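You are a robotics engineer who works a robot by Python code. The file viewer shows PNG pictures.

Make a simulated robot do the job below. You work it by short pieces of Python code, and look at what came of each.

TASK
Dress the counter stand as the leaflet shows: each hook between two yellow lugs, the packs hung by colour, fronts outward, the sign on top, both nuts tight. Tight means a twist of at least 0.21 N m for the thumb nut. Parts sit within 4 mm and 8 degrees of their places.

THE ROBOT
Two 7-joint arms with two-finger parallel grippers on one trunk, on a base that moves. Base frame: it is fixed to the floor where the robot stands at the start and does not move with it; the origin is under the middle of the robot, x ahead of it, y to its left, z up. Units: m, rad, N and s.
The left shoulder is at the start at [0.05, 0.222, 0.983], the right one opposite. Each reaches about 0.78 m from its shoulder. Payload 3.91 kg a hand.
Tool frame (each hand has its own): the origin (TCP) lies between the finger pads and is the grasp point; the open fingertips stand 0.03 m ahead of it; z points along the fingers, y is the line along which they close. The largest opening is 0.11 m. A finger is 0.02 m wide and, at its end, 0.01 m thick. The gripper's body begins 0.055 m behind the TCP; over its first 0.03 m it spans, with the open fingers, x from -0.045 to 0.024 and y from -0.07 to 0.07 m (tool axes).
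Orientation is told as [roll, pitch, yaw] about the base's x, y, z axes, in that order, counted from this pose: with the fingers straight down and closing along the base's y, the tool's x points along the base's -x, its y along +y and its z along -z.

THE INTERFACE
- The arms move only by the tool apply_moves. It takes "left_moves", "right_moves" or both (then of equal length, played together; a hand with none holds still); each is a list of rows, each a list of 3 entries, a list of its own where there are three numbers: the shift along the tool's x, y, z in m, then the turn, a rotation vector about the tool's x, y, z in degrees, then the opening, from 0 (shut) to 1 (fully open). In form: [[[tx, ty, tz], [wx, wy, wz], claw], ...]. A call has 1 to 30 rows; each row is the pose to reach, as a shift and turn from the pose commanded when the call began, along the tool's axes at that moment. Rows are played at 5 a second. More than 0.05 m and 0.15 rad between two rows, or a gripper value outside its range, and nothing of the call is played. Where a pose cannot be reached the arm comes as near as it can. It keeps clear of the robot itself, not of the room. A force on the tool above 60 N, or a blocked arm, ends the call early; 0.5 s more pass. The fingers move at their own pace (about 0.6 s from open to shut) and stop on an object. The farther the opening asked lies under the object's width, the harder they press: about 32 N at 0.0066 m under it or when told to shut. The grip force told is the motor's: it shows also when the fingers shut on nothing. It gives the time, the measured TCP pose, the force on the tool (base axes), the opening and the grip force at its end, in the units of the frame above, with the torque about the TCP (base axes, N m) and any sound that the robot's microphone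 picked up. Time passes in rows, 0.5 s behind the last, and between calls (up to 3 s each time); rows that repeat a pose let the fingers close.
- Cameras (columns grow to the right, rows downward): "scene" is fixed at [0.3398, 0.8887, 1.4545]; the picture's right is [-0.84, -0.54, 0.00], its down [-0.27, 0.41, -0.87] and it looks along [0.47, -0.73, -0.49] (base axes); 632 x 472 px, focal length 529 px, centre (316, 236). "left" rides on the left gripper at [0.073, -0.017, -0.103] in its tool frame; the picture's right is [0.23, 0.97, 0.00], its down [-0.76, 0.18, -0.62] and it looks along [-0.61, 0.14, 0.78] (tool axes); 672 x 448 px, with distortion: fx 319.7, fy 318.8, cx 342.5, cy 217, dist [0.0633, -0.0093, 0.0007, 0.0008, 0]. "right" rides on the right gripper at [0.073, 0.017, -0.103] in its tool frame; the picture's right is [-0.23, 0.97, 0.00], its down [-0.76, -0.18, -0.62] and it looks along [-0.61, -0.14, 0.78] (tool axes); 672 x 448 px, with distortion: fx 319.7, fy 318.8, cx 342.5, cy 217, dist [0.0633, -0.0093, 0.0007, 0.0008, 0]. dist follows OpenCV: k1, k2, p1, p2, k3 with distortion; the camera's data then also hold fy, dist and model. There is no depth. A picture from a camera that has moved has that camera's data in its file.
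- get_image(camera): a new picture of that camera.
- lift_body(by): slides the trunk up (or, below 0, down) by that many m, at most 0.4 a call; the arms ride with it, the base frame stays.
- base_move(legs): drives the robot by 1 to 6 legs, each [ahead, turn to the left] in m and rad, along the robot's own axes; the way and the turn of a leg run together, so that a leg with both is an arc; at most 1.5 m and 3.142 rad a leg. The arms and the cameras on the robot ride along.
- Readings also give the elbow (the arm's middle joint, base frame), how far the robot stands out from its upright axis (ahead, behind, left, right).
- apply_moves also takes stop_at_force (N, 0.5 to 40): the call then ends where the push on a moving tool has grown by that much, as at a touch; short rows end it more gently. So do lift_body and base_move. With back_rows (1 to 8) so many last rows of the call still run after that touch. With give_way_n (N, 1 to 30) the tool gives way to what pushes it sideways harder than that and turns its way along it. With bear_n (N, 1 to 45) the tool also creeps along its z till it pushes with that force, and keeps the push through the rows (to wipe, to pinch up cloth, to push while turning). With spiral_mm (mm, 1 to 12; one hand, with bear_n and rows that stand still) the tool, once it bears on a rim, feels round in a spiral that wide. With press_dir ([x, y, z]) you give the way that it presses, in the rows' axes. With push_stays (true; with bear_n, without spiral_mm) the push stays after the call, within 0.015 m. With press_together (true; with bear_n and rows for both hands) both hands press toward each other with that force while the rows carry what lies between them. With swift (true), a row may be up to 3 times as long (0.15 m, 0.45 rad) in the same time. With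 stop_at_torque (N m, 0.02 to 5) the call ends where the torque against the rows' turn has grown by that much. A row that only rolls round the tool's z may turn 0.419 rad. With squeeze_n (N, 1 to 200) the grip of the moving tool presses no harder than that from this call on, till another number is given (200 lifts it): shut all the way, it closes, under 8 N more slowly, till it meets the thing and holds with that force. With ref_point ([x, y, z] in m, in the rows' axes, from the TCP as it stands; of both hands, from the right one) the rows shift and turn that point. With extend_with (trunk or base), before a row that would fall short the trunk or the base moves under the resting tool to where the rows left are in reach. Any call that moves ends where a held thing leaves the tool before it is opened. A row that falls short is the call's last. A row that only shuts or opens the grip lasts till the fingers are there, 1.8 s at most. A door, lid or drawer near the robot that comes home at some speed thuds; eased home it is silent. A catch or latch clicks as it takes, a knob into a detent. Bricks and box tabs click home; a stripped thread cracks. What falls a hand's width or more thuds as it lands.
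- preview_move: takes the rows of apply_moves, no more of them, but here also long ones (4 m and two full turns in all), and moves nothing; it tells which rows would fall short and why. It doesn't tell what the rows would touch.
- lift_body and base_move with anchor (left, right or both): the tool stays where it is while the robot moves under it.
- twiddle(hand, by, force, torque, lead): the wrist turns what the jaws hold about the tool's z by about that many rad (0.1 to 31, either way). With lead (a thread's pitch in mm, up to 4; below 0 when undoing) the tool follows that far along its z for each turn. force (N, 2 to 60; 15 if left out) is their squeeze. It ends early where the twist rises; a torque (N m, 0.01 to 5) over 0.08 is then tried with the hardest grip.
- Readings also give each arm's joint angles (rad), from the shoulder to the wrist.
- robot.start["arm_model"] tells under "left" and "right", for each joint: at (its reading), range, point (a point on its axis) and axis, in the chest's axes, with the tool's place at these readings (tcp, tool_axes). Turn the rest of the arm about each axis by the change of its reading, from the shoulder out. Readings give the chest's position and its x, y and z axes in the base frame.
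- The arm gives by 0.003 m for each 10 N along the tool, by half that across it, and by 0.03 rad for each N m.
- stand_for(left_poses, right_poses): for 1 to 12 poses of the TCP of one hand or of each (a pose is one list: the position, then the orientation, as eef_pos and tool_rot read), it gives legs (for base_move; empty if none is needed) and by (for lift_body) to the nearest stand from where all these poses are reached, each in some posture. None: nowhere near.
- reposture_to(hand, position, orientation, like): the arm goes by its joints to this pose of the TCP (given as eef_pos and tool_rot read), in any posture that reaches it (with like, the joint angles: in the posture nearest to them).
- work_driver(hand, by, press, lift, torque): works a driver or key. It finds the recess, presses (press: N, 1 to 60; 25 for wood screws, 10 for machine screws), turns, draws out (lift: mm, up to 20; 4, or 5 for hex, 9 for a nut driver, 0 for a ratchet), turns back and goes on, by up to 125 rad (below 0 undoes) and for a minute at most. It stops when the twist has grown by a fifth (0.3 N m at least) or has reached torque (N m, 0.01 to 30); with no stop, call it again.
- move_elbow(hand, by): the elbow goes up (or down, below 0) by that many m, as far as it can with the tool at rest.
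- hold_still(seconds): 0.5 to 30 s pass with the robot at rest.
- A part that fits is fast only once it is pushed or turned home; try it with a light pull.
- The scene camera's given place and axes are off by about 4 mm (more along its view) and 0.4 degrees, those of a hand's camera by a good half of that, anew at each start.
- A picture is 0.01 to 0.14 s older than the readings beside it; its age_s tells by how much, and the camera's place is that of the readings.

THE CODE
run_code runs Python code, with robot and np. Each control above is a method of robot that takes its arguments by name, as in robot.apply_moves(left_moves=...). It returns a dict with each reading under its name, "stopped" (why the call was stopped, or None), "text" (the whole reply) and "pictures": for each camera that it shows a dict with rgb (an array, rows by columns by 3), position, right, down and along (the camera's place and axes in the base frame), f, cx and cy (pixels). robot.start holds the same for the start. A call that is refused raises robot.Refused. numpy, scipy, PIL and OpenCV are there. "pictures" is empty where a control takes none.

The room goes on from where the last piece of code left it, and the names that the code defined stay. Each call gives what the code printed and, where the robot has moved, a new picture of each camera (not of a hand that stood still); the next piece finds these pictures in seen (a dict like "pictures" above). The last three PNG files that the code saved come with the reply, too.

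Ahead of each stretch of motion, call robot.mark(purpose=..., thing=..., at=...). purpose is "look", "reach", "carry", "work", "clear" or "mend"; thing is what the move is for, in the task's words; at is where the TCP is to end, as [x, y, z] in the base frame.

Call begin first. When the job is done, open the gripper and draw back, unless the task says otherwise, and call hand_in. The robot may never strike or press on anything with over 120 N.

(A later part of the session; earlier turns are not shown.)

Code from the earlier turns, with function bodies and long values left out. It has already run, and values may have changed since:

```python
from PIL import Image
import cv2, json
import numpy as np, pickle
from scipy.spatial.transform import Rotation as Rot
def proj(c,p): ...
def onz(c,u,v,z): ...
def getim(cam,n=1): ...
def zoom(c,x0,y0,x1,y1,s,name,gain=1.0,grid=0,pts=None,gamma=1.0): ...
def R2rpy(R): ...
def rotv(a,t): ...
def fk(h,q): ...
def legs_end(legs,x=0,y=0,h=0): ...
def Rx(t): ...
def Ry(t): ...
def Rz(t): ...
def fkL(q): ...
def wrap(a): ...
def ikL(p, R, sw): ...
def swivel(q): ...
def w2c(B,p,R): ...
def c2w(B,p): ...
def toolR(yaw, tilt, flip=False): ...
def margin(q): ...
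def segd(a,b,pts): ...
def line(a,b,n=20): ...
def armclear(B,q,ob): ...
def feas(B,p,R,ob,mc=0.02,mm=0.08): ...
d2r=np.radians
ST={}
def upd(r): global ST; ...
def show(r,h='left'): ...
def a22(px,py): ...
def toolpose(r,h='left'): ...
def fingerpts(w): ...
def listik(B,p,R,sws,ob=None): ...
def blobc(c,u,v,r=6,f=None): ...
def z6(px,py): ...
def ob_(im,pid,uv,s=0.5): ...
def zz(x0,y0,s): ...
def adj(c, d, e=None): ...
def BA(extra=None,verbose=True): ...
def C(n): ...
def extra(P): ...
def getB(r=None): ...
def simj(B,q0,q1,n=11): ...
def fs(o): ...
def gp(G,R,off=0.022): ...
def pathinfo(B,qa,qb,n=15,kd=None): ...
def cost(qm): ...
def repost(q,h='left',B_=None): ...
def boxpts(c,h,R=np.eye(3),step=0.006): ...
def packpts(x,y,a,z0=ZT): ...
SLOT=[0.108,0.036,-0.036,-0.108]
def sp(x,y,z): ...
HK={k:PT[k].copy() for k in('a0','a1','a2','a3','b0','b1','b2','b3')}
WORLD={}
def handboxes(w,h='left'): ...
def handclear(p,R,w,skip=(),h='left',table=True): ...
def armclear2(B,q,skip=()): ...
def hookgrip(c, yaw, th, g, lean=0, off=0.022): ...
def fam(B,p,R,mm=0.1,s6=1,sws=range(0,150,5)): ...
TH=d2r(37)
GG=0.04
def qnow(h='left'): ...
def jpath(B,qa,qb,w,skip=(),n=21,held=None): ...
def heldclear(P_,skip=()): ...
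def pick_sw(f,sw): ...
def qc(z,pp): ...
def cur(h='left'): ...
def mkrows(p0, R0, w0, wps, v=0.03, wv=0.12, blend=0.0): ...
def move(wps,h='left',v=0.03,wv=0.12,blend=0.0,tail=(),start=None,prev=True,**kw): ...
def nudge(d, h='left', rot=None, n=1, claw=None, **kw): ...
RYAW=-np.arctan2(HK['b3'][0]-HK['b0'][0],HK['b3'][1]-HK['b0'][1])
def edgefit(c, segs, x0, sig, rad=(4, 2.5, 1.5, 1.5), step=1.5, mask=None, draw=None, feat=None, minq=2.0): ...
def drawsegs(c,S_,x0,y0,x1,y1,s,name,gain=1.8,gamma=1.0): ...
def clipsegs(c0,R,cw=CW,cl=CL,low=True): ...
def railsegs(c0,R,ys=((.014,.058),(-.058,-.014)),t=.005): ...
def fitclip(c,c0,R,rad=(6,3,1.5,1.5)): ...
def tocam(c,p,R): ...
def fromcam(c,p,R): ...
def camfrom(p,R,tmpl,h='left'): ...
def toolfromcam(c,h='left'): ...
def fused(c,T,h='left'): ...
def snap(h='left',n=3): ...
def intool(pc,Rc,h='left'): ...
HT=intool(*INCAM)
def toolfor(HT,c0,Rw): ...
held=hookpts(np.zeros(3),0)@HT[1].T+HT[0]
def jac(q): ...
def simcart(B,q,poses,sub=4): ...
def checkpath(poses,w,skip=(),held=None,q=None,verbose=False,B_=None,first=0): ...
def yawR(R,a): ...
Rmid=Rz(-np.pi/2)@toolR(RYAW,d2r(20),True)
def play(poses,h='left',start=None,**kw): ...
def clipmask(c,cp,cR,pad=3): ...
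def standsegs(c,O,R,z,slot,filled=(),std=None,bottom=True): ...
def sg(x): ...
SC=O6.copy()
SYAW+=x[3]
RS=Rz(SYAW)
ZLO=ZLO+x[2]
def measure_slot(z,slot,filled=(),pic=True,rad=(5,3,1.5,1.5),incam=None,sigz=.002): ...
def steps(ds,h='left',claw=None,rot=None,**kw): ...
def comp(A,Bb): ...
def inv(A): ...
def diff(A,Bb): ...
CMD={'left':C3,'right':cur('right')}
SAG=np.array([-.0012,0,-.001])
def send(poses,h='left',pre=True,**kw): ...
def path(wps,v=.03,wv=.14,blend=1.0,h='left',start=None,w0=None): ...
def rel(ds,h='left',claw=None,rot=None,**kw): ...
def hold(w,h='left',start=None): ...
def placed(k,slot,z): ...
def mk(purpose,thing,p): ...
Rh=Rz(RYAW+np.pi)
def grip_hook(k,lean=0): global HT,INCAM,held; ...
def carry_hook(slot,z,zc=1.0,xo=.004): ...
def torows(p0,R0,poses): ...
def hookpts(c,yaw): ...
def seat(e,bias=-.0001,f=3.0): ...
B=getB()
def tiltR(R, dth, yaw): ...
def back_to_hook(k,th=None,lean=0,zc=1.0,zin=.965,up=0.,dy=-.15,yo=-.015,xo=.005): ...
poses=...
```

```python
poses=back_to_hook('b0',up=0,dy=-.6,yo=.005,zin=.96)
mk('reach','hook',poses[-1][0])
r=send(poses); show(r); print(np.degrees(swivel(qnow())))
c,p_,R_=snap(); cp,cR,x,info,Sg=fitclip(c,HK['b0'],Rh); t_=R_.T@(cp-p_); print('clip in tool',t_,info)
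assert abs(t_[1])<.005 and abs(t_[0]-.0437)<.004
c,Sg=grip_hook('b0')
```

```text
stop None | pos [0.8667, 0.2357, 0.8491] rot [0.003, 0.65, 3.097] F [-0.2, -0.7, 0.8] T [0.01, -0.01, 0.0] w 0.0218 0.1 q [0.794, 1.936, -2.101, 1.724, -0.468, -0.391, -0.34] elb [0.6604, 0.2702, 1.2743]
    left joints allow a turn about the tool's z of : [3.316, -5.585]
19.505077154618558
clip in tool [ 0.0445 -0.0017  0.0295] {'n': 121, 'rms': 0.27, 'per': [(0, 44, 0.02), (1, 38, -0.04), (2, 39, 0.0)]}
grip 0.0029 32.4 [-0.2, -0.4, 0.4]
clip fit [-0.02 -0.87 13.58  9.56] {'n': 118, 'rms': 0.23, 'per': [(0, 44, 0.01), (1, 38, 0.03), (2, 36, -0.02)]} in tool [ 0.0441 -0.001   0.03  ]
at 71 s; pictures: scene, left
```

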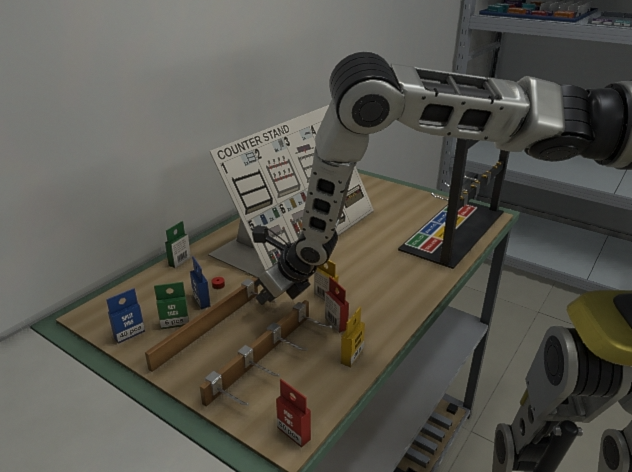

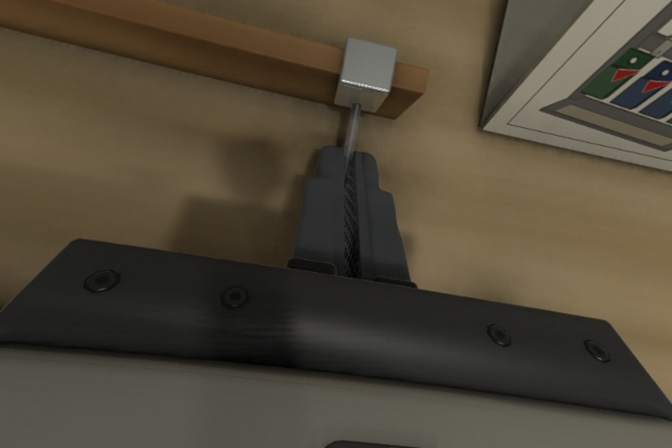

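```python
B=getB(); TURN=d2r(-17); B2=(B[0],B[1],B[2]+TURN,B[3])
pa,Ra=toolfor(HT,sp(.075,SLOT[3],ZLO+.003+.065),RS)
pb=Rz(-TURN)@(pa-[B[0],B[1],0])+[B[0],B[1],0]; Rb_=Rz(-TURN)@Ra; print(pa,pb)
p0,R0_=CMD['left']
lift=path([(p0+[0,0,.04],R0_,0),(p0+[-.005,-.02,.18],Rz(-.25)@R0_,0)],[.013,.035])
qs=checkpath(lift,.003,['Hb0'],held,first=3); print(qs[-1])
for sw in(50,55,60):
    qb=pick_sw(fam(B,pb,Rb_,mm=.05),sw); print(sw,np.round(qb,2),jpath(B,qs[-1],qb,.003,['Hb0'],held=held))
    pp,Rp=toolfor(HT,sp(.003,SLOT[3],ZLO+.003+.029),RS)
    ap=path([(pp+[.02,0,.006],Rp,0),(pp,Rp,0),(pp-[0.003,0,.029],Rp,0)],[.025,.01,.01],start=(pa,Ra)); checkpath(ap,.003,['Hb0'],q=qb,B_=B2)
    print([armclear2((B[0],B[1],B[2]+TURN*t,B[3]),qb) for t in(0,.5,1)])
```

```text
[ 0.7514 -0.3869  1.0244] [ 0.8417 -0.218   1.0244]
rows 8 hand (0.0487, 'railb', 'tip-', 3) arm (0.1165, 'Pr2', 'fore', 3) held (0.036, 'railb', 3) margin 0.09 end sw 33
[ 0.6393  2.4716 -1.6683  1.969  -0.4981  0.0799 -0.5308]
50 [ 1.77  0.82 -2.41  0.66 -0.39  1.67 -2.22] {'hand': (0.0, 'Py1', 'box', np.float64(0.4)), 'arm': (0.0324, 'leaf', 'fore', np.float64(0.75)), 'held': (0.0118, 'table', np.float64(0.5)), 'dev': np.float64(0.174), 'sink': np.float64(0.17), 'L': np.float64(0.59)}
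rows 8 hand (0.0196, 'frame', 'cam', 7) arm (0.0554, 'frame', 'upper', 7) held (9,) margin 0.12 end sw 51
[(0.0869, 'leaf', 'fore'), (0.0715, 'frame', 'upper'), (0.0546, 'frame', 'upper')]
55 [ 1.74  0.84 -2.31  0.66 -0.47  1.68 -2.19] {'hand': (0.0014, 'Py1', 'box', np.float64(0.4)), 'arm': (0.034, 'leaf', 'fore', np.float64(0.75)), 'held': (0.0204, 'table', np.float64(0.5)), 'dev': np.float64(0.166), 'sink': np.float64(0.162), 'L': np.float64(0.58)}
rows 8 hand (0.0196, 'frame', 'cam', 7) arm (0.0504, 'frame', 'upper', 7) held (9,) margin 0.23 end sw 56
[(0.0869, 'leaf', 'fore'), (0.0696, 'frame', 'upper'), (0.0511, 'frame', 'upper')]
60 [ 1.71  0.86 -2.2   0.66 -0.55  1.7  -2.17] {'hand': (0.011, 'Py1', 'box', np.float64(0.4)), 'arm': (0.0358, 'leaf', 'fore', np.float64(0.75)), 'held': (0.0271, 'Py1', np.float64(0.3)), 'dev': np.float64(0.157), 'sink': np.float64(0.153), 'L': np.float64(0.57)}
rows 8 hand (0.0196, 'frame', 'cam', 7) arm (0.0453, 'frame', 'upper', 7) held (9,) margin 0.34 end sw 60
[(0.0869, 'leaf', 'fore'), (0.0675, 'frame', 'upper'), (0.0474, 'frame', 'upper')]
at 71 s; pictures: none, as the robot has not moved
```

```python
pa,Ra=toolfor(HT,sp(.06,SLOT[3],ZLO+.003+.06),RS)
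pb=Rz(-TURN)@(pa-[B[0],B[1],0])+[B[0],B[1],0]; Rb_=Rz(-TURN)@Ra
poses=path([(p0+[0,0,.04],R0_,0),(np.array([.868,.235,.965]),Rz(-.5)@R0_,0),(np.array([.84,.03,1.01]),Rmid,0),(pb,Rb_,0)],[.013,.03,.045,.045])
qs=checkpath(poses,.003,['Hb0'],held,first=3)
for q_ in qs[::3]+[qs[-1]]: print(np.round(q_,2),np.degrees(swivel(q_)))
qb=pick_sw(fam(B,pb,Rb_,mm=.05),55); print(c2w(B,fkL(qb)[2]),c2w(B,fkL(qs[-1])[2]))
```

```text
rows 24 hand (0.0478, 'railb', 'tip-', 3) arm (0.0916, 'frame', 'elbow', 23) held (0.0359, 'railb', 3) margin 0.15 end sw 105
[ 0.75  1.98 -2.04  1.76 -0.44 -0.36 -0.38] 20.489149576210604
[ 0.79  2.15 -1.98  1.81 -0.56 -0.2  -0.44] 26.993666839572946
[ 1.15  2.37 -1.91  1.77 -0.83  0.33 -0.72] 51.81026683568525
[ 1.06  2.29 -1.71  1.82 -0.91  0.55 -0.84] 55.58659179784713
[ 0.97  2.14 -1.46  1.83 -1.01  0.8  -0.91] 61.038113595284855
[ 0.95  1.91 -1.26  1.73 -1.04  1.08 -1.07] 71.07753818741308
[ 1.    1.6  -1.13  1.5  -1.06  1.35 -1.33] 83.85645793742259
[ 1.14  1.22 -1.08  1.16 -1.15  1.66 -1.64] 98.18717060331177
[ 1.27  0.93 -1.11  0.79 -1.25  1.86 -1.93] 105.26183424501892
[ 0.7387 -0.0008  1.2475] [0.7393 0.0144 1.169 ]
at 71 s; pictures: none, as the robot has not moved
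```

```python
mk('carry','hook',toolfor(HT,sp(0,SLOT[3],ZLO+.003),RS)[0])
r=send(poses); show(r)
r=upd(robot.move_elbow(hand='left',by=0.078)); show(r); print(np.degrees(swivel(qnow())),diff(cur(),CMD['left']))
print([armclear2((B[0],B[1],B[2]+TURN*t,B[3]),qnow()) for t in(0,.5,1)])
```

```text
stop None | pos [0.8254, -0.2208, 1.0185] rot [-0.004, 0.645, 0.232] F [0.1, 0.4, -0.7] T [-0.02, 0.03, 0.0] w 0.0029 31.6 q [1.269, 0.929, -1.127, 0.801, -1.239, 1.848, -1.932] elb [0.7376, 0.0132, 1.1706]
    left joints allow a turn about the tool's z of : [1.047, -4.887]
stop None | pos [0.826, -0.2217, 1.0187] rot [-0.006, 0.645, 0.234] F [1.4, -0.2, -0.6] T [0.03, -0.04, -0.02] w 0.0029 31.5 q [1.798, 0.874, -2.349, 0.801, -0.468, 1.599, -2.149] elb [0.7358, -0.0014, 1.2484]
54.872273330713604 (array([-1.2,  0.1, -0.7]), array([-0.4, -2.4,  2.2]))
[(0.0957, 'leaf', 'fore'), (0.0788, 'frame', 'upper'), (0.0576, 'frame', 'upper')]
at 79 s; pictures: scene, left
```

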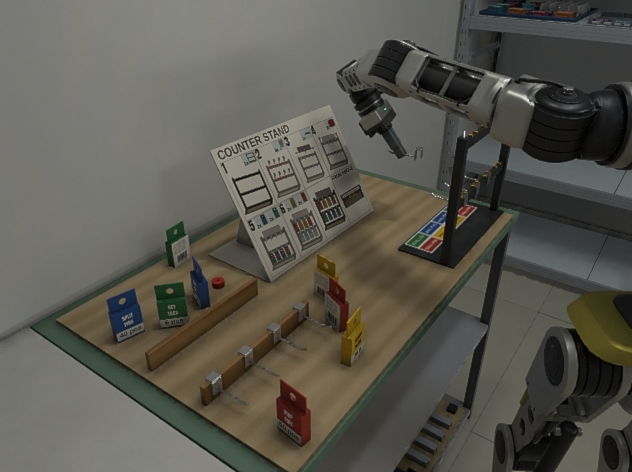

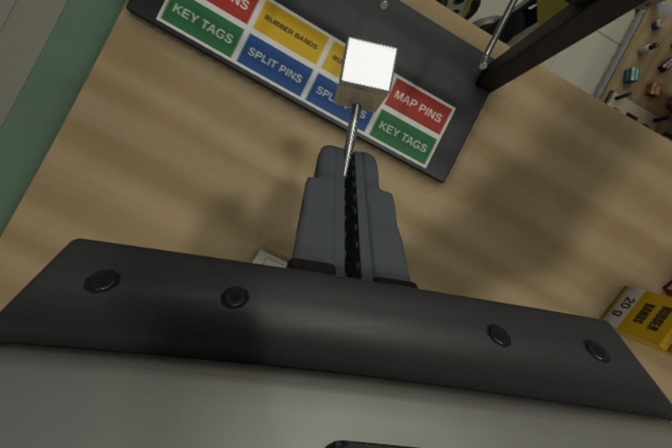

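```python
def chestT(): 
    a=np.array(ST['chest axes']); return np.array(ST['chest position']),Rz(np.arctan2(a[0][1],a[0][0]))
def ride(fn):
    T0=chestT(); r=upd(fn()); T1=chestT()
    for h in CMD:
        n=comp(T1,comp(inv(T0),CMD[h])); m=cur(h); sag=Rz(getB()[2]+d2r(60))@SAG
        print(h,'cmd vs read',diff(m,n))
        CMD[h]=((n[0]+m[0]-sag)/2,Rot.from_matrix([n[1],n[1],m[1]]).mean().as_matrix())
    return r
r=ride(lambda: robot.base_move(legs=[[0.0,float(TURN)]])); show(r); B=getB(); print(B,r['stands out'])
pp,Rp=toolfor(HT,sp(.003,SLOT[3],ZLO+.003+.029),RS); pp=pp-SAG
poses=path([(pp+[.02,0,.008],Rp,0),(pp,Rp,0)],[.02,.01]); qs=checkpath(poses,.003,['Hb0'],held)
if armclear2(B,qs[-1])[0]>.035:
    r=send(poses); show(r)
    e,er,x,c7=measure_slot(ZLO,3,filled=(0,1,2),rad=(7,4,2,1.5))
```

```text
left cmd vs read (array([-1.2,  0.2,  0.1]), array([ 0.5, -2.3,  0.8]))
right cmd vs read (array([-2.4,  0.4, -1.6]), array([-0.4,  2. ,  0.8]))
stop None | pos [0.7363, -0.3849, 1.0195] rot [-0.004, 0.645, -0.06] F [0.0, -0.8, -0.1] T [-0.01, -0.01, -0.01] w 0.0029 31.9 q [1.796, 0.876, -2.344, 0.803, -0.471, 1.599, -2.145] elb [0.7195, -0.1473, 1.2458]
(0.231, -0.0011, np.float64(-1.3492965244728372), 1.2168) [0.566, 0.293, 0.571, 0.434]
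rows 5 hand (0.027, 'frame', 'tip-', 4) arm (0.0584, 'frame', 'upper', 0) held (0.0047, 'frame', 4) margin 0.20 end sw 57
stop None | pos [0.6768, -0.3841, 0.9886] rot [-0.004, 0.645, -0.06] F [-0.2, 0.1, -1.0] T [0.0, 0.0, 0.02] w 0.0029 32.4 q [1.724, 0.977, -2.133, 1.117, -0.653, 1.415, -1.948] elb [0.7288, -0.1231, 1.2321]
    left joints allow a turn about the tool's z of : [1.047, -5.061]
slip [-0.04  0.03 -8.03] stand [ 0.87  0.1   0.3  -1.74] 552 0.22 | err mm [ 0.19 -0.57 28.45] deg [ 0.04 -0.18 -0.13]
at 82 s; pictures: scene, right, left, a.png
```

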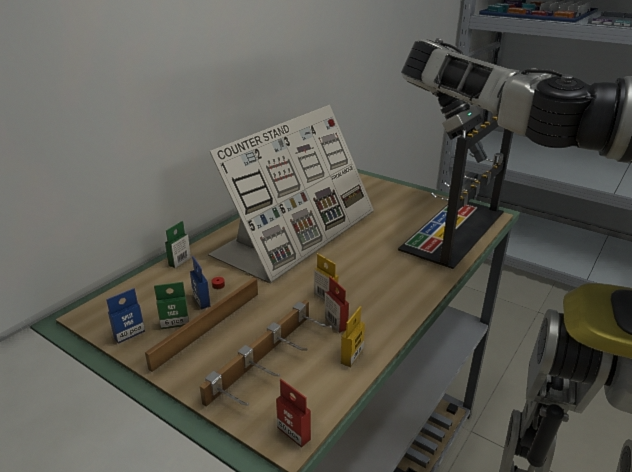

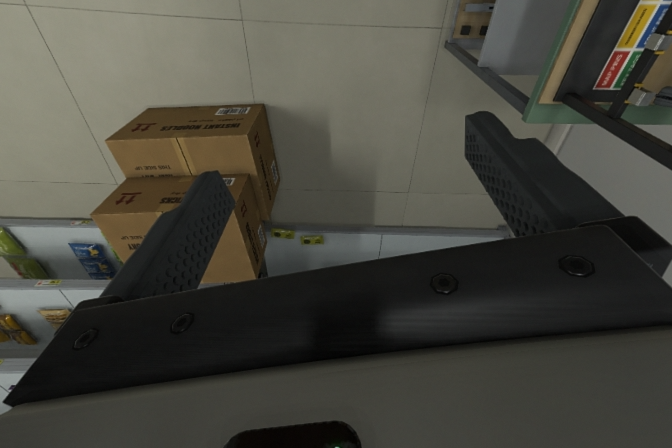

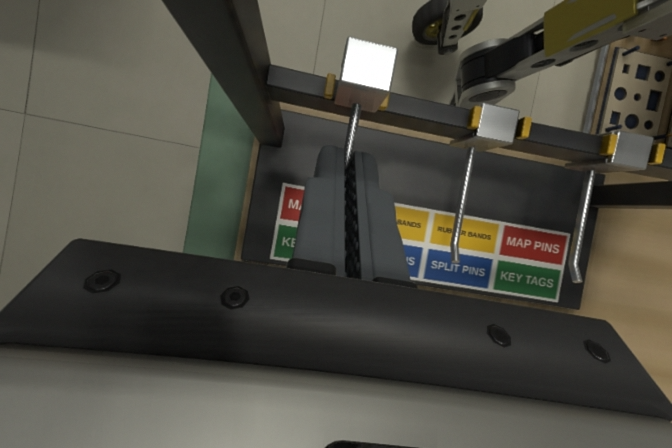

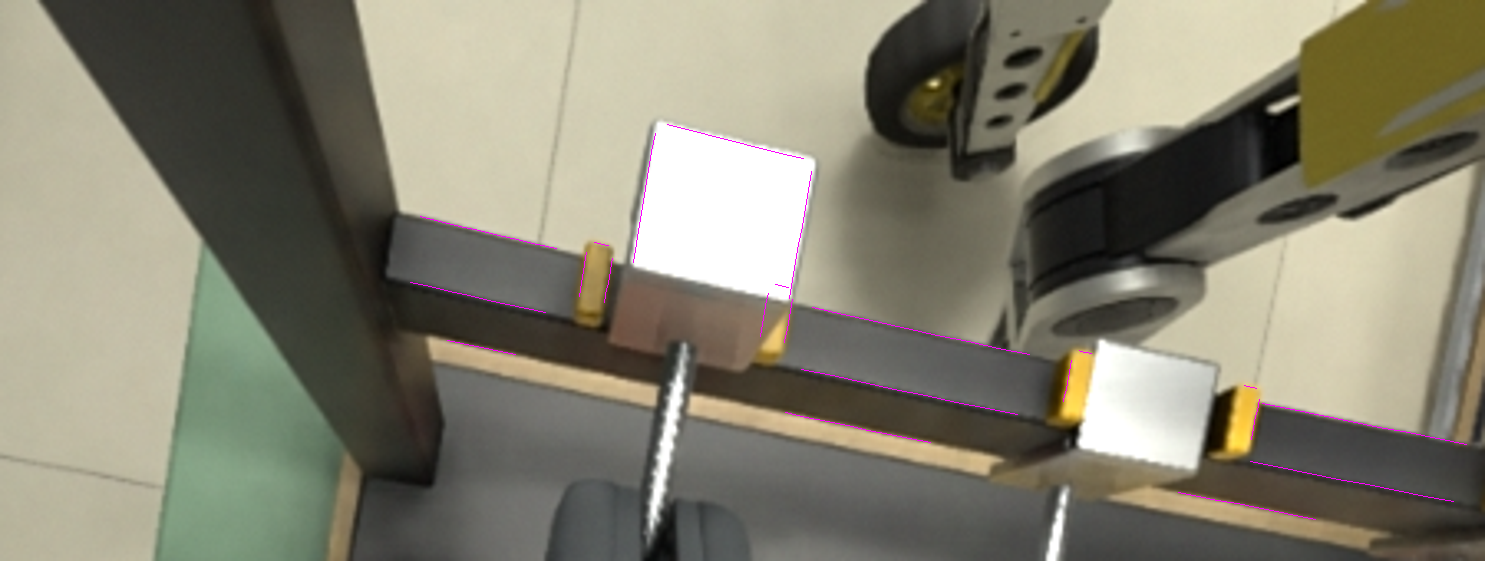

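```python
Rfloor=getim('right',2)
r=seat(e,bias=0.0); e,er,x,c7=measure_slot(ZLO,3,filled=(0,1,2))
placed('b0',3,ZLO)
for th_ in(5,10,15,20):
  for k in('a0','a1','a2','a3'):
    out=[]
    for lean in(0,12):
        p,R=hookgrip(HK[k],RYAW+np.pi,d2r(th_),.035,d2r(lean)); out.append(handclear(p,R,.02,['H'+k],table=False))
    p,R=hookgrip(HK[k],RYAW+np.pi,d2r(th_),.035)
    print(th_,k,out,[fs(fam((B[0],B[1],d2r(h_),B[3]),p+[0,0,dz],R)) for h_ in(-55,-48) for dz in(0,.1)])
```

```text
STOPPED stopped in row 3 (left hand): the force on the tool changed by as much as was asked; the commanded pose now lies on the row's line, as far along as the tool got
stop stopped in row 3 (left hand): the force on the tool changed by as much as was asked; the commanded pose now lies on the row's line, as far along as the tool got | pos [0.6781, -0.3823, 0.9846] rot [-0.004, 0.645, -0.06] F [0.6, 1.5, -0.6] T [-0.04, -0.01, -0.05] w 0.0029 31.7 q [1.712, 0.977, -2.129, 1.11, -0.653, 1.412, -1.957] elb [0.7313, -0.1268, 1.2304]
    left joints allow a turn about the tool's z of : [1.047, -5.061]
    stopped in row 3 (left hand) : the force on the tool changed by as much as was asked; the commanded pose now lies on the row's line, as far along as the tool got
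slip [ -0.04   0.18 -10.2 ] stand [ 0.42  1.06  0.56 -1.93] 539 0.18 | err mm [ 1.06  0.08 24.16] deg [-0.   -0.1  -0.26]
5 a0 [(0.0038, 'Pr2', 'housing'), (0.01, 'Pr2', 'fin+')] ['10..90', '10..90', '25..110', '20..125']
5 a1 [(0.0203, 'raila', 'tip+'), (0.0203, 'raila', 'tip-')] ['0..80', '0..65', '15..100', '10..115']
5 a2 [(0.0203, 'raila', 'tip+'), (0.0204, 'raila', 'tip-')] ['0..75', '0..60', '5..100', '5..120']
5 a3 [(0.02, 'raila', 'tip+'), (0.0201, 'raila', 'tip-')] ['25..90', '0..75', '0..125', '0..145']
10 a0 [(0.0008, 'Pr2', 'housing'), (0.0089, 'Pr2', 'housing')] ['10..80', '5..75', '20..100', '15..115']
10 a1 [(0.0197, 'raila', 'tip+'), (0.0197, 'raila', 'tip+')] ['0..70', '0..50', '10..95', '10..100']
10 a2 [(0.0197, 'raila', 'tip+'), (0.0198, 'raila', 'tip+')] ['0..65', '0..50', '0..90', '0..95']
10 a3 [(0.0195, 'raila', 'tip+'), (0.0195, 'raila', 'tip+')] ['25..75', '0..60', '0..105', '0..125']
15 a0 [(0.0, 'Pr2', 'housing'), (0.0049, 'Pr2', 'housing')] ['20..75', '5..60', '20..95', '15..105']
15 a1 [(0.0193, 'raila', 'tip+'), (0.0192, 'raila', 'tip+')] ['0..65', '0..40', '15..85', '5..85']
15 a2 [(0.0193, 'raila', 'tip+'), (0.0193, 'raila', 'tip+')] ['0..60', '0..40', '0..85', '0..75']
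15 a3 [(0.0191, 'raila', 'tip+'), (0.019, 'raila', 'tip+')] ['25..65', '0..45', '0..90', '0..85']
20 a0 [(0.0, 'Pr2', 'housing'), (0.0027, 'Pr2', 'housing')] ['5..70', '10..50', '30..90', '20..95']
20 a1 [(0.0183, 'Py2', 'box'), (0.0188, 'raila', 'tip+')] ['0..55', '0..35', '25..80', '5..70']
20 a2 [(0.0191, 'raila', 'tip+'), (0.0166, 'Pr1', 'box')] ['0..50', '0..30', '0..75', '0..60']
20 a3 [(0.0118, 'Pr1', 'box'), (0.0146, 'Pr1', 'box')] ['30..55', '0..40', '0..80', '0..70']
at 83 s; pictures: scene, left, a.png
```

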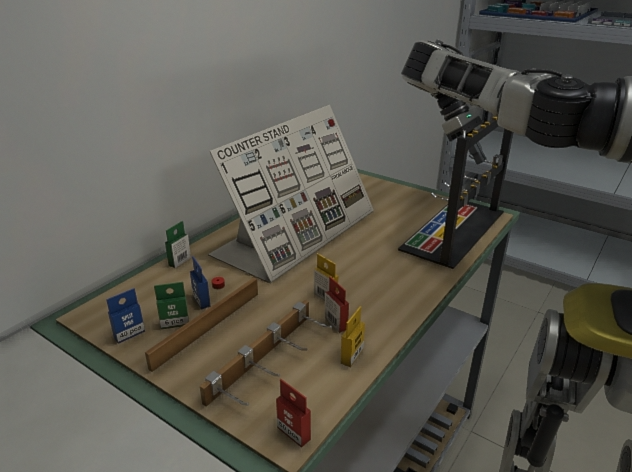

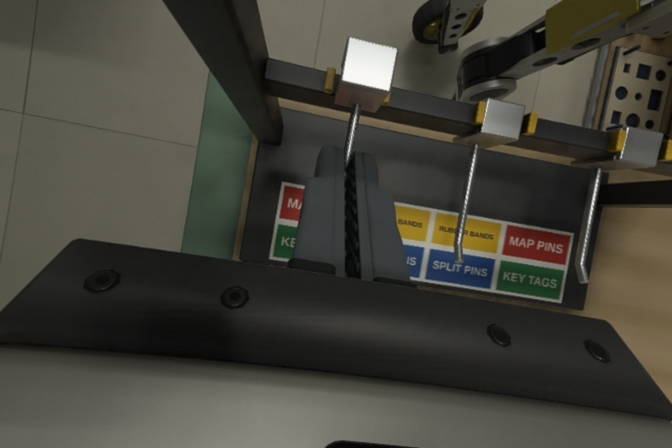

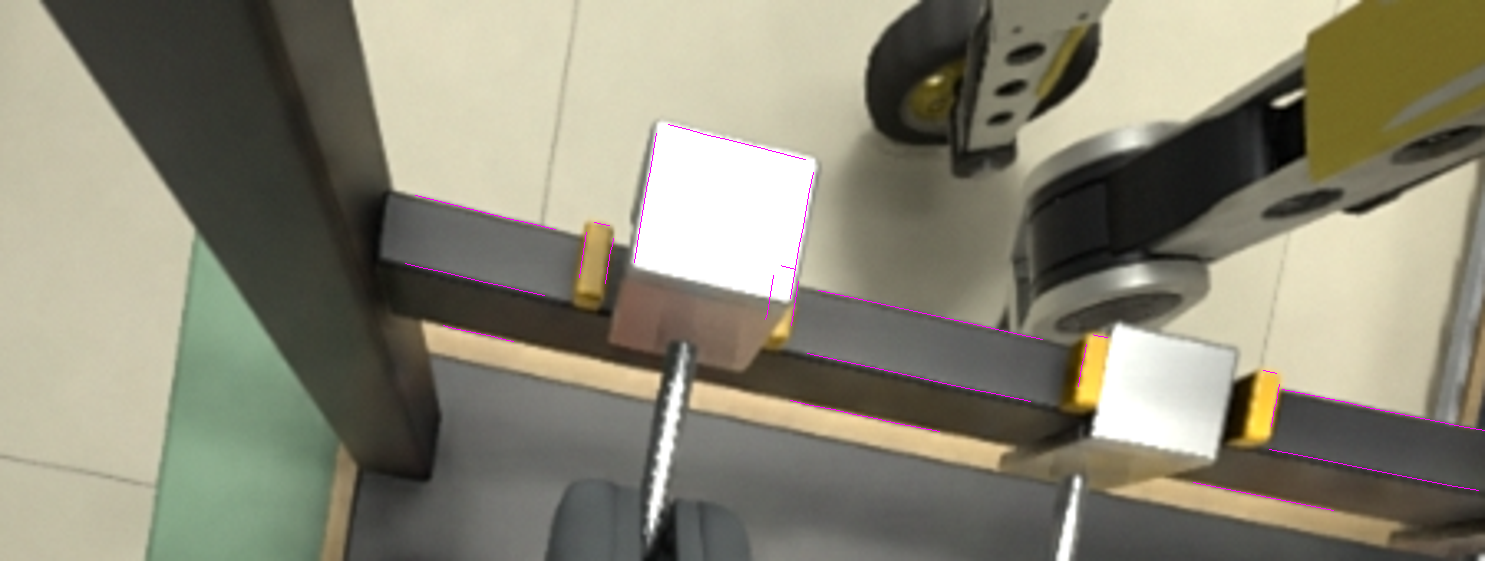

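```python
r=seat(e,bias=-0.0002,f=3.5); e,er,x,c7=measure_slot(ZLO,3,filled=(0,1,2))
```

```text
STOPPED stopped in row 6 (left hand): the force on the tool changed by as much as was asked; the commanded pose now lies on the row's line, as far along as the tool got
stop stopped in row 6 (left hand): the force on the tool changed by as much as was asked; the commanded pose now lies on the row's line, as far along as the tool got | pos [0.6774, -0.3813, 0.9706] rot [-0.002, 0.642, -0.058] F [3.7, 0.0, -0.4] T [0.01, -0.09, 0.0] w 0.0029 32.0 q [1.676, 0.972, -2.122, 1.103, -0.656, 1.388, -1.972] elb [0.7306, -0.1234, 1.2261]
    left joints allow a turn about the tool's z of : [1.047, -5.061]
    stopped in row 6 (left hand) : the force on the tool changed by as much as was asked; the commanded pose now lies on the row's line, as far along as the tool got
slip [ -0.04   0.14 -10.19] stand [ 0.81  1.31  0.9  -1.89] 550 0.21 | err mm [0.69 0.61 9.57] deg [ 0.08 -0.32 -0.15]
at 85 s; pictures: scene, left, a.png
```

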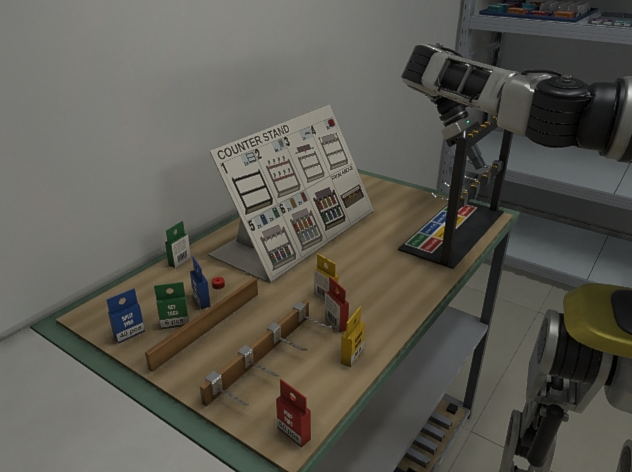

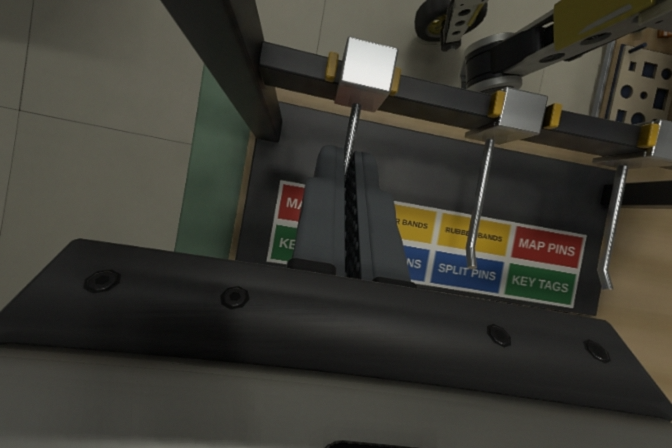

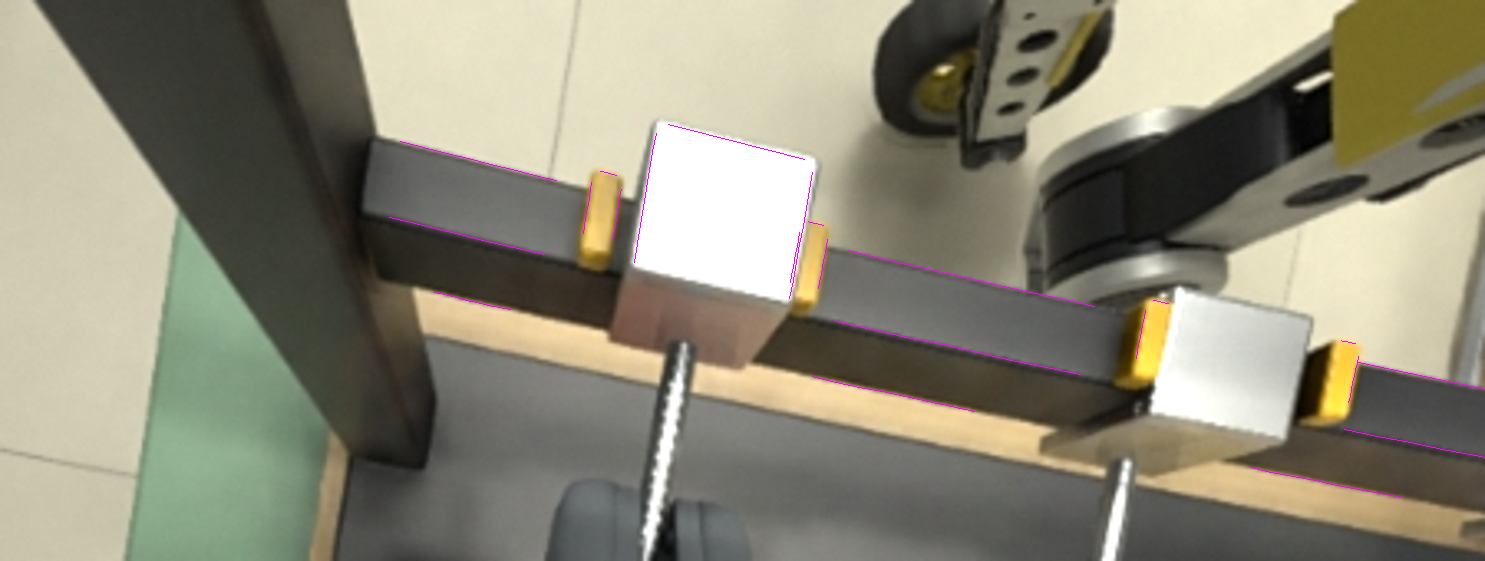

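```python
r=rel([RS@[.0007,-.0005,z_] for z_ in(-.002,-.0055,-.009)],stop_at_force=6); show(r)
e,er,x,c7=measure_slot(ZLO,3,filled=(0,1,2))
```

```text
stop None | pos [0.6784, -0.3824, 0.9623] rot [-0.006, 0.642, -0.058] F [3.5, -0.3, 0.7] T [0.04, -0.06, 0.03] w 0.0029 31.8 q [1.651, 0.963, -2.117, 1.087, -0.651, 1.379, -1.988] elb [0.7274, -0.1268, 1.222]
    left joints allow a turn about the tool's z of : [1.047, -5.061]
slip [-0.04  0.17 -8.02] stand [ 1.41  0.64  0.51 -0.53] 533 0.21 | err mm [0.78 0.09 1.55] deg [-0.08 -0.27 -0.07]
at 86 s; pictures: scene, left, a.png
```

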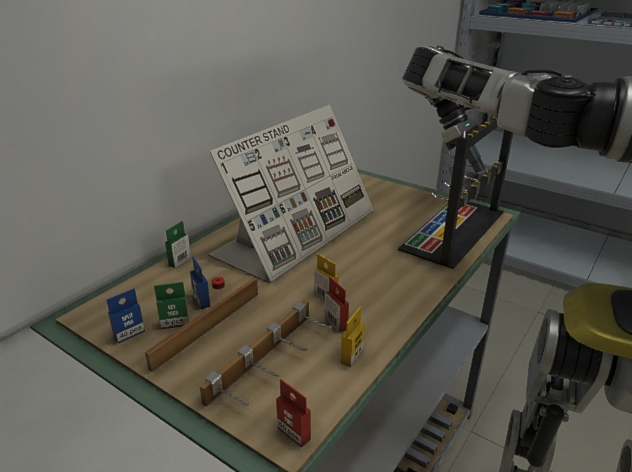

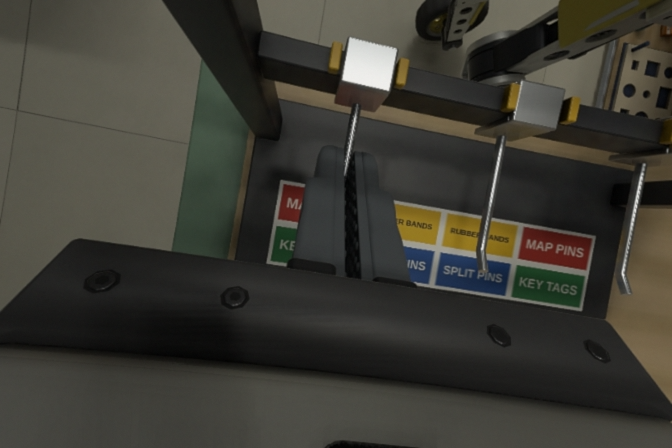

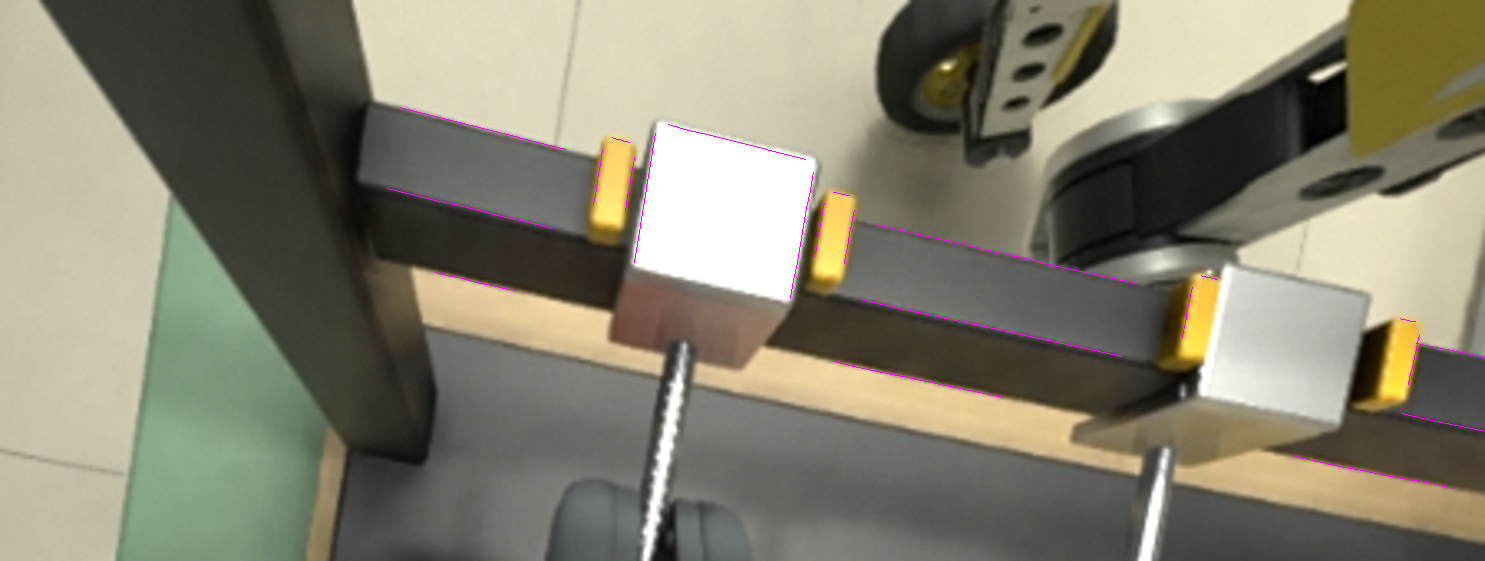

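```python
p0,R0_=CMD['left']; p0=p0+RS@[.0004,0,-.0013]
out=[(p0,R0_,0),(p0,R0_,.2)]+path([(p0-0.03*R0_[:,2]+[0,0,.005],R0_,.2),(p0+[.065,.005,.07],R0_,.2)],[.02,.03],start=(p0,R0_),w0=.2)
qs=checkpath(out,.022,['Hb0'])
TURN2=d2r(27); Bs=[(B[0],B[1],B[2]+TURN2*t,B[3]) for t in np.linspace(0,1,5)]
for b_ in Bs:
    f_=fkL(qs[-1]); print(armclear2(b_,qs[-1]),handclear(c2w(b_,f_[0]),Rz(b_[2])@f_[1],.022))
TH=d2r(5); GG=.031
B3=Bs[-1]; st=(c2w(B3,f_[0]),Rz(B3[2])@f_[1]); print(st[0])
Rmid=Rz(-np.pi/2)@toolR(RYAW,d2r(8),True)
for k,lean in(('a3',0),('a0',12)):
    p,R=hookgrip(HK[k],RYAW+np.pi,TH,GG,d2r(lean))
    poses=path([(np.array([.84,.06,1.03]),Rmid,.15),(p+[.01,-.03,.12],Rz(-.3)@R,.15),(p+[0,0,.04],R,.15),(p,R,.15)],[.045,.045,.03,.014],start=st,w0=.2)
    q2=checkpath(poses,.017,['H'+k],q=qs[-1],B_=B3); print(np.round(q2[-1],2))
```

```text
rows 6 hand (0.0224, 'frame', 'cam', 0) arm (0.0414, 'frame', 'upper', 0) held (9,) margin 0.34 end sw 67
(0.0523, 'frame', 'upper') (0.0644, 'Hb0', 'tip-')
(0.0724, 'frame', 'upper') (0.0873, 'Hb3', 'tip+')
(0.1054, 'frame', 'upper') (0.1072, 'Hb2', 'tip+')
(0.0959, 'leaf', 'fore') (0.0928, 'leaf', 'box')
(0.0919, 'leaf', 'fore') (0.0851, 'leaf', 'box')
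[ 0.8589 -0.103   1.0316]
rows 24 hand (0.0161, 'raila', 'tip+', 23) arm (0.0993, 'Pr1', 'fore', 23) held (9,) margin 0.11 end sw 115
[ 2.27  2.45 -1.88  1.15 -2.08  1.43 -0.38]
rows 24 hand (0.0124, 'Pr2', 'fin+', 22) arm (0.0949, 'Py2', 'fore', 23) held (9,) margin 0.05 end sw 108
[ 2.23  2.52 -2.18  1.77 -1.94  1.38  0.25]
at 86 s; pictures: none, as the robot has not moved
```

```python
mk('clear','hook',out[-1][0])
r=send(out); show(r)
c9,_,_=snap(); zoom(c9,0,0,672,300,2.2,'b.png',1.8)
mk('reach','hook',hookgrip(HK['a3'],RYAW+np.pi,TH,GG)[0])
r=ride(lambda: robot.base_move(legs=[[0.0,float(d2r(29))]])); show(r); B=getB(); print(B)
c10,_,_=snap(n=6); zoom(c10,0,0,672,300,2.2,'a.png',1.4)
```

```text
stop None | pos [0.7432, -0.3777, 1.0314] rot [-0.007, 0.643, -0.059] F [-0.3, 0.4, -0.8] T [-0.02, 0.05, -0.03] w 0.022 0.0 q [1.723, 0.948, -2.073, 0.808, -0.67, 1.672, -2.079] elb [0.7277, -0.1322, 1.2347]
    left joints allow a turn about the tool's z of : [0.873, -5.236]
left cmd vs read (array([-0.2, -0.8, -1. ]), array([-2.3,  1.1, -1. ]))
right cmd vs read (array([-0.6,  0.9, -1.3]), array([-2.1,  3.9,  0.4]))
stop None | pos [0.8624, -0.082, 1.0303] rot [-0.004, 0.644, 0.445] F [-0.6, -0.8, 0.0] T [0.01, 0.02, -0.04] w 0.022 0.1 q [1.721, 0.948, -2.072, 0.81, -0.672, 1.67, -2.075] elb [0.7271, 0.1212, 1.2341]
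(0.2312, -0.0008, np.float64(-0.8444031141598356), 1.2165)
at 90 s; pictures: scene, right, left, b.png, a.png
```

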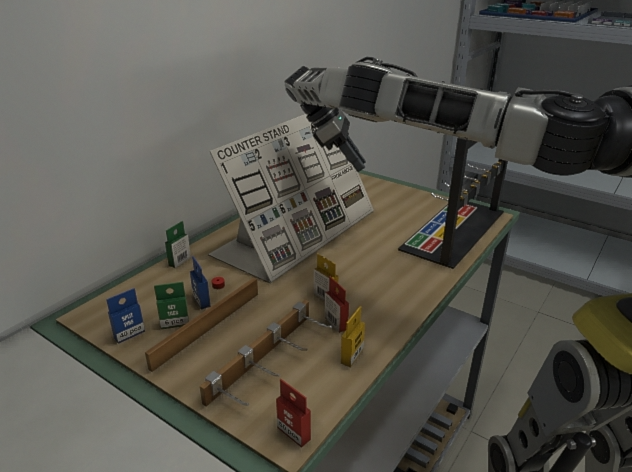

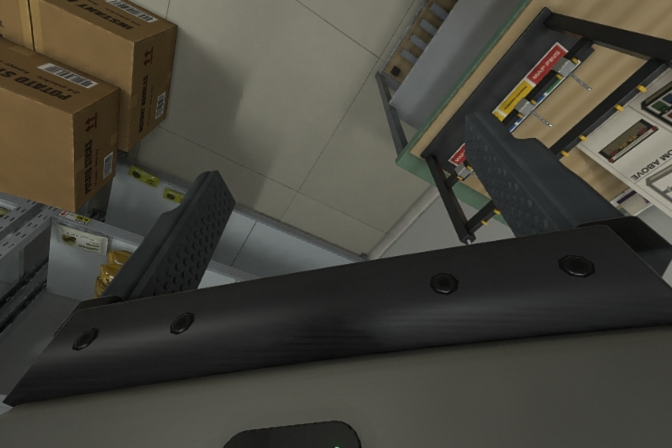

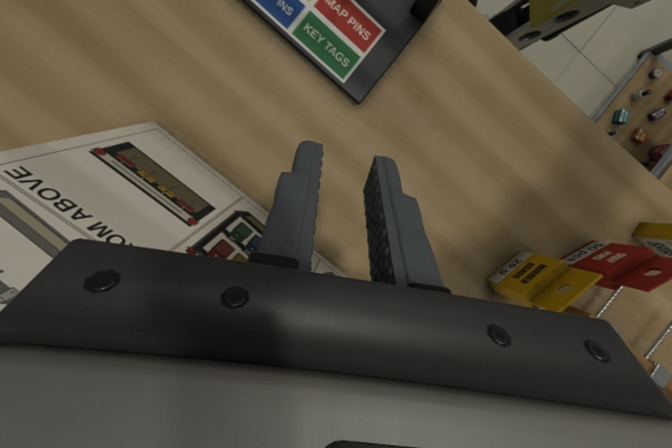

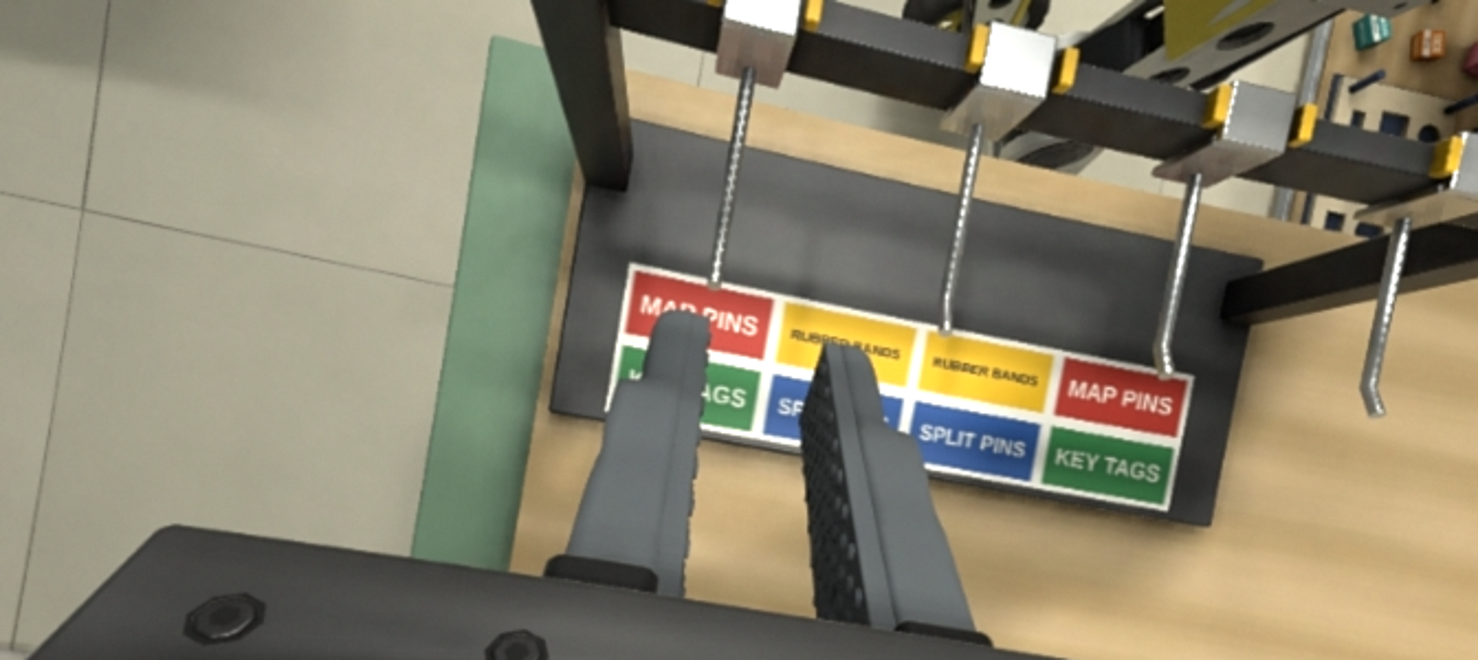

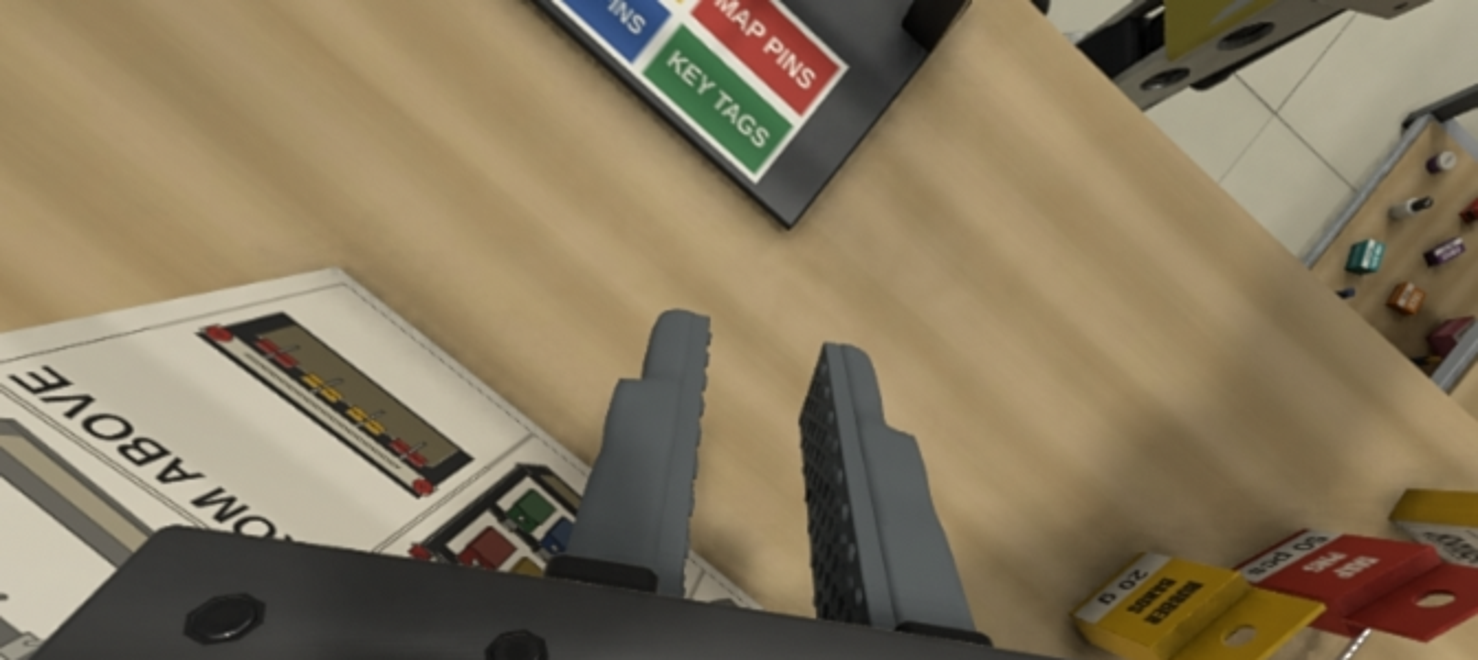

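```python
zoom(c10,80,130,230,240,9,'a.png',1.6,10)
# base plate corners from the other picture
for p_ in [(549,411),(1211,525),(1262,262)]: print(RS.T@(onz(c9,*a22(*p_),0.8175)-SC))
nl=np.cross([.921-.893,.42,0],[.15,-.01,.27]); nl/=np.linalg.norm(nl); o=np.array([.893,-.255,.812]); ex=-np.array([.028,.42,0]); ex/=np.linalg.norm(ex); ey=np.cross(nl,ex); ey*=np.sign(ey[2])
g=np.stack(np.meshgrid(np.linspace(-.115,0.0,1150),np.linspace(.095,.02,750)),-1)
W_=o+g[...,:1]*ex+g[...,1:]*ey; U=proj(c10,W_.reshape(-1,3)).reshape(750,1150,2).astype(np.float32)
im=cv2.remap(c10['rgb'].astype(np.float32),U[...,0],U[...,1],cv2.INTER_CUBIC); Image.fromarray(np.clip(im*1.6,0,255).astype(np.uint8)).save('b.png')
```

```text
[ 0.1145 -0.1697  0.8175]
[0.1139 0.1691 0.8175]
[-0.0224  0.168   0.8175]
at 90 s; pictures: a.png, b.png
```

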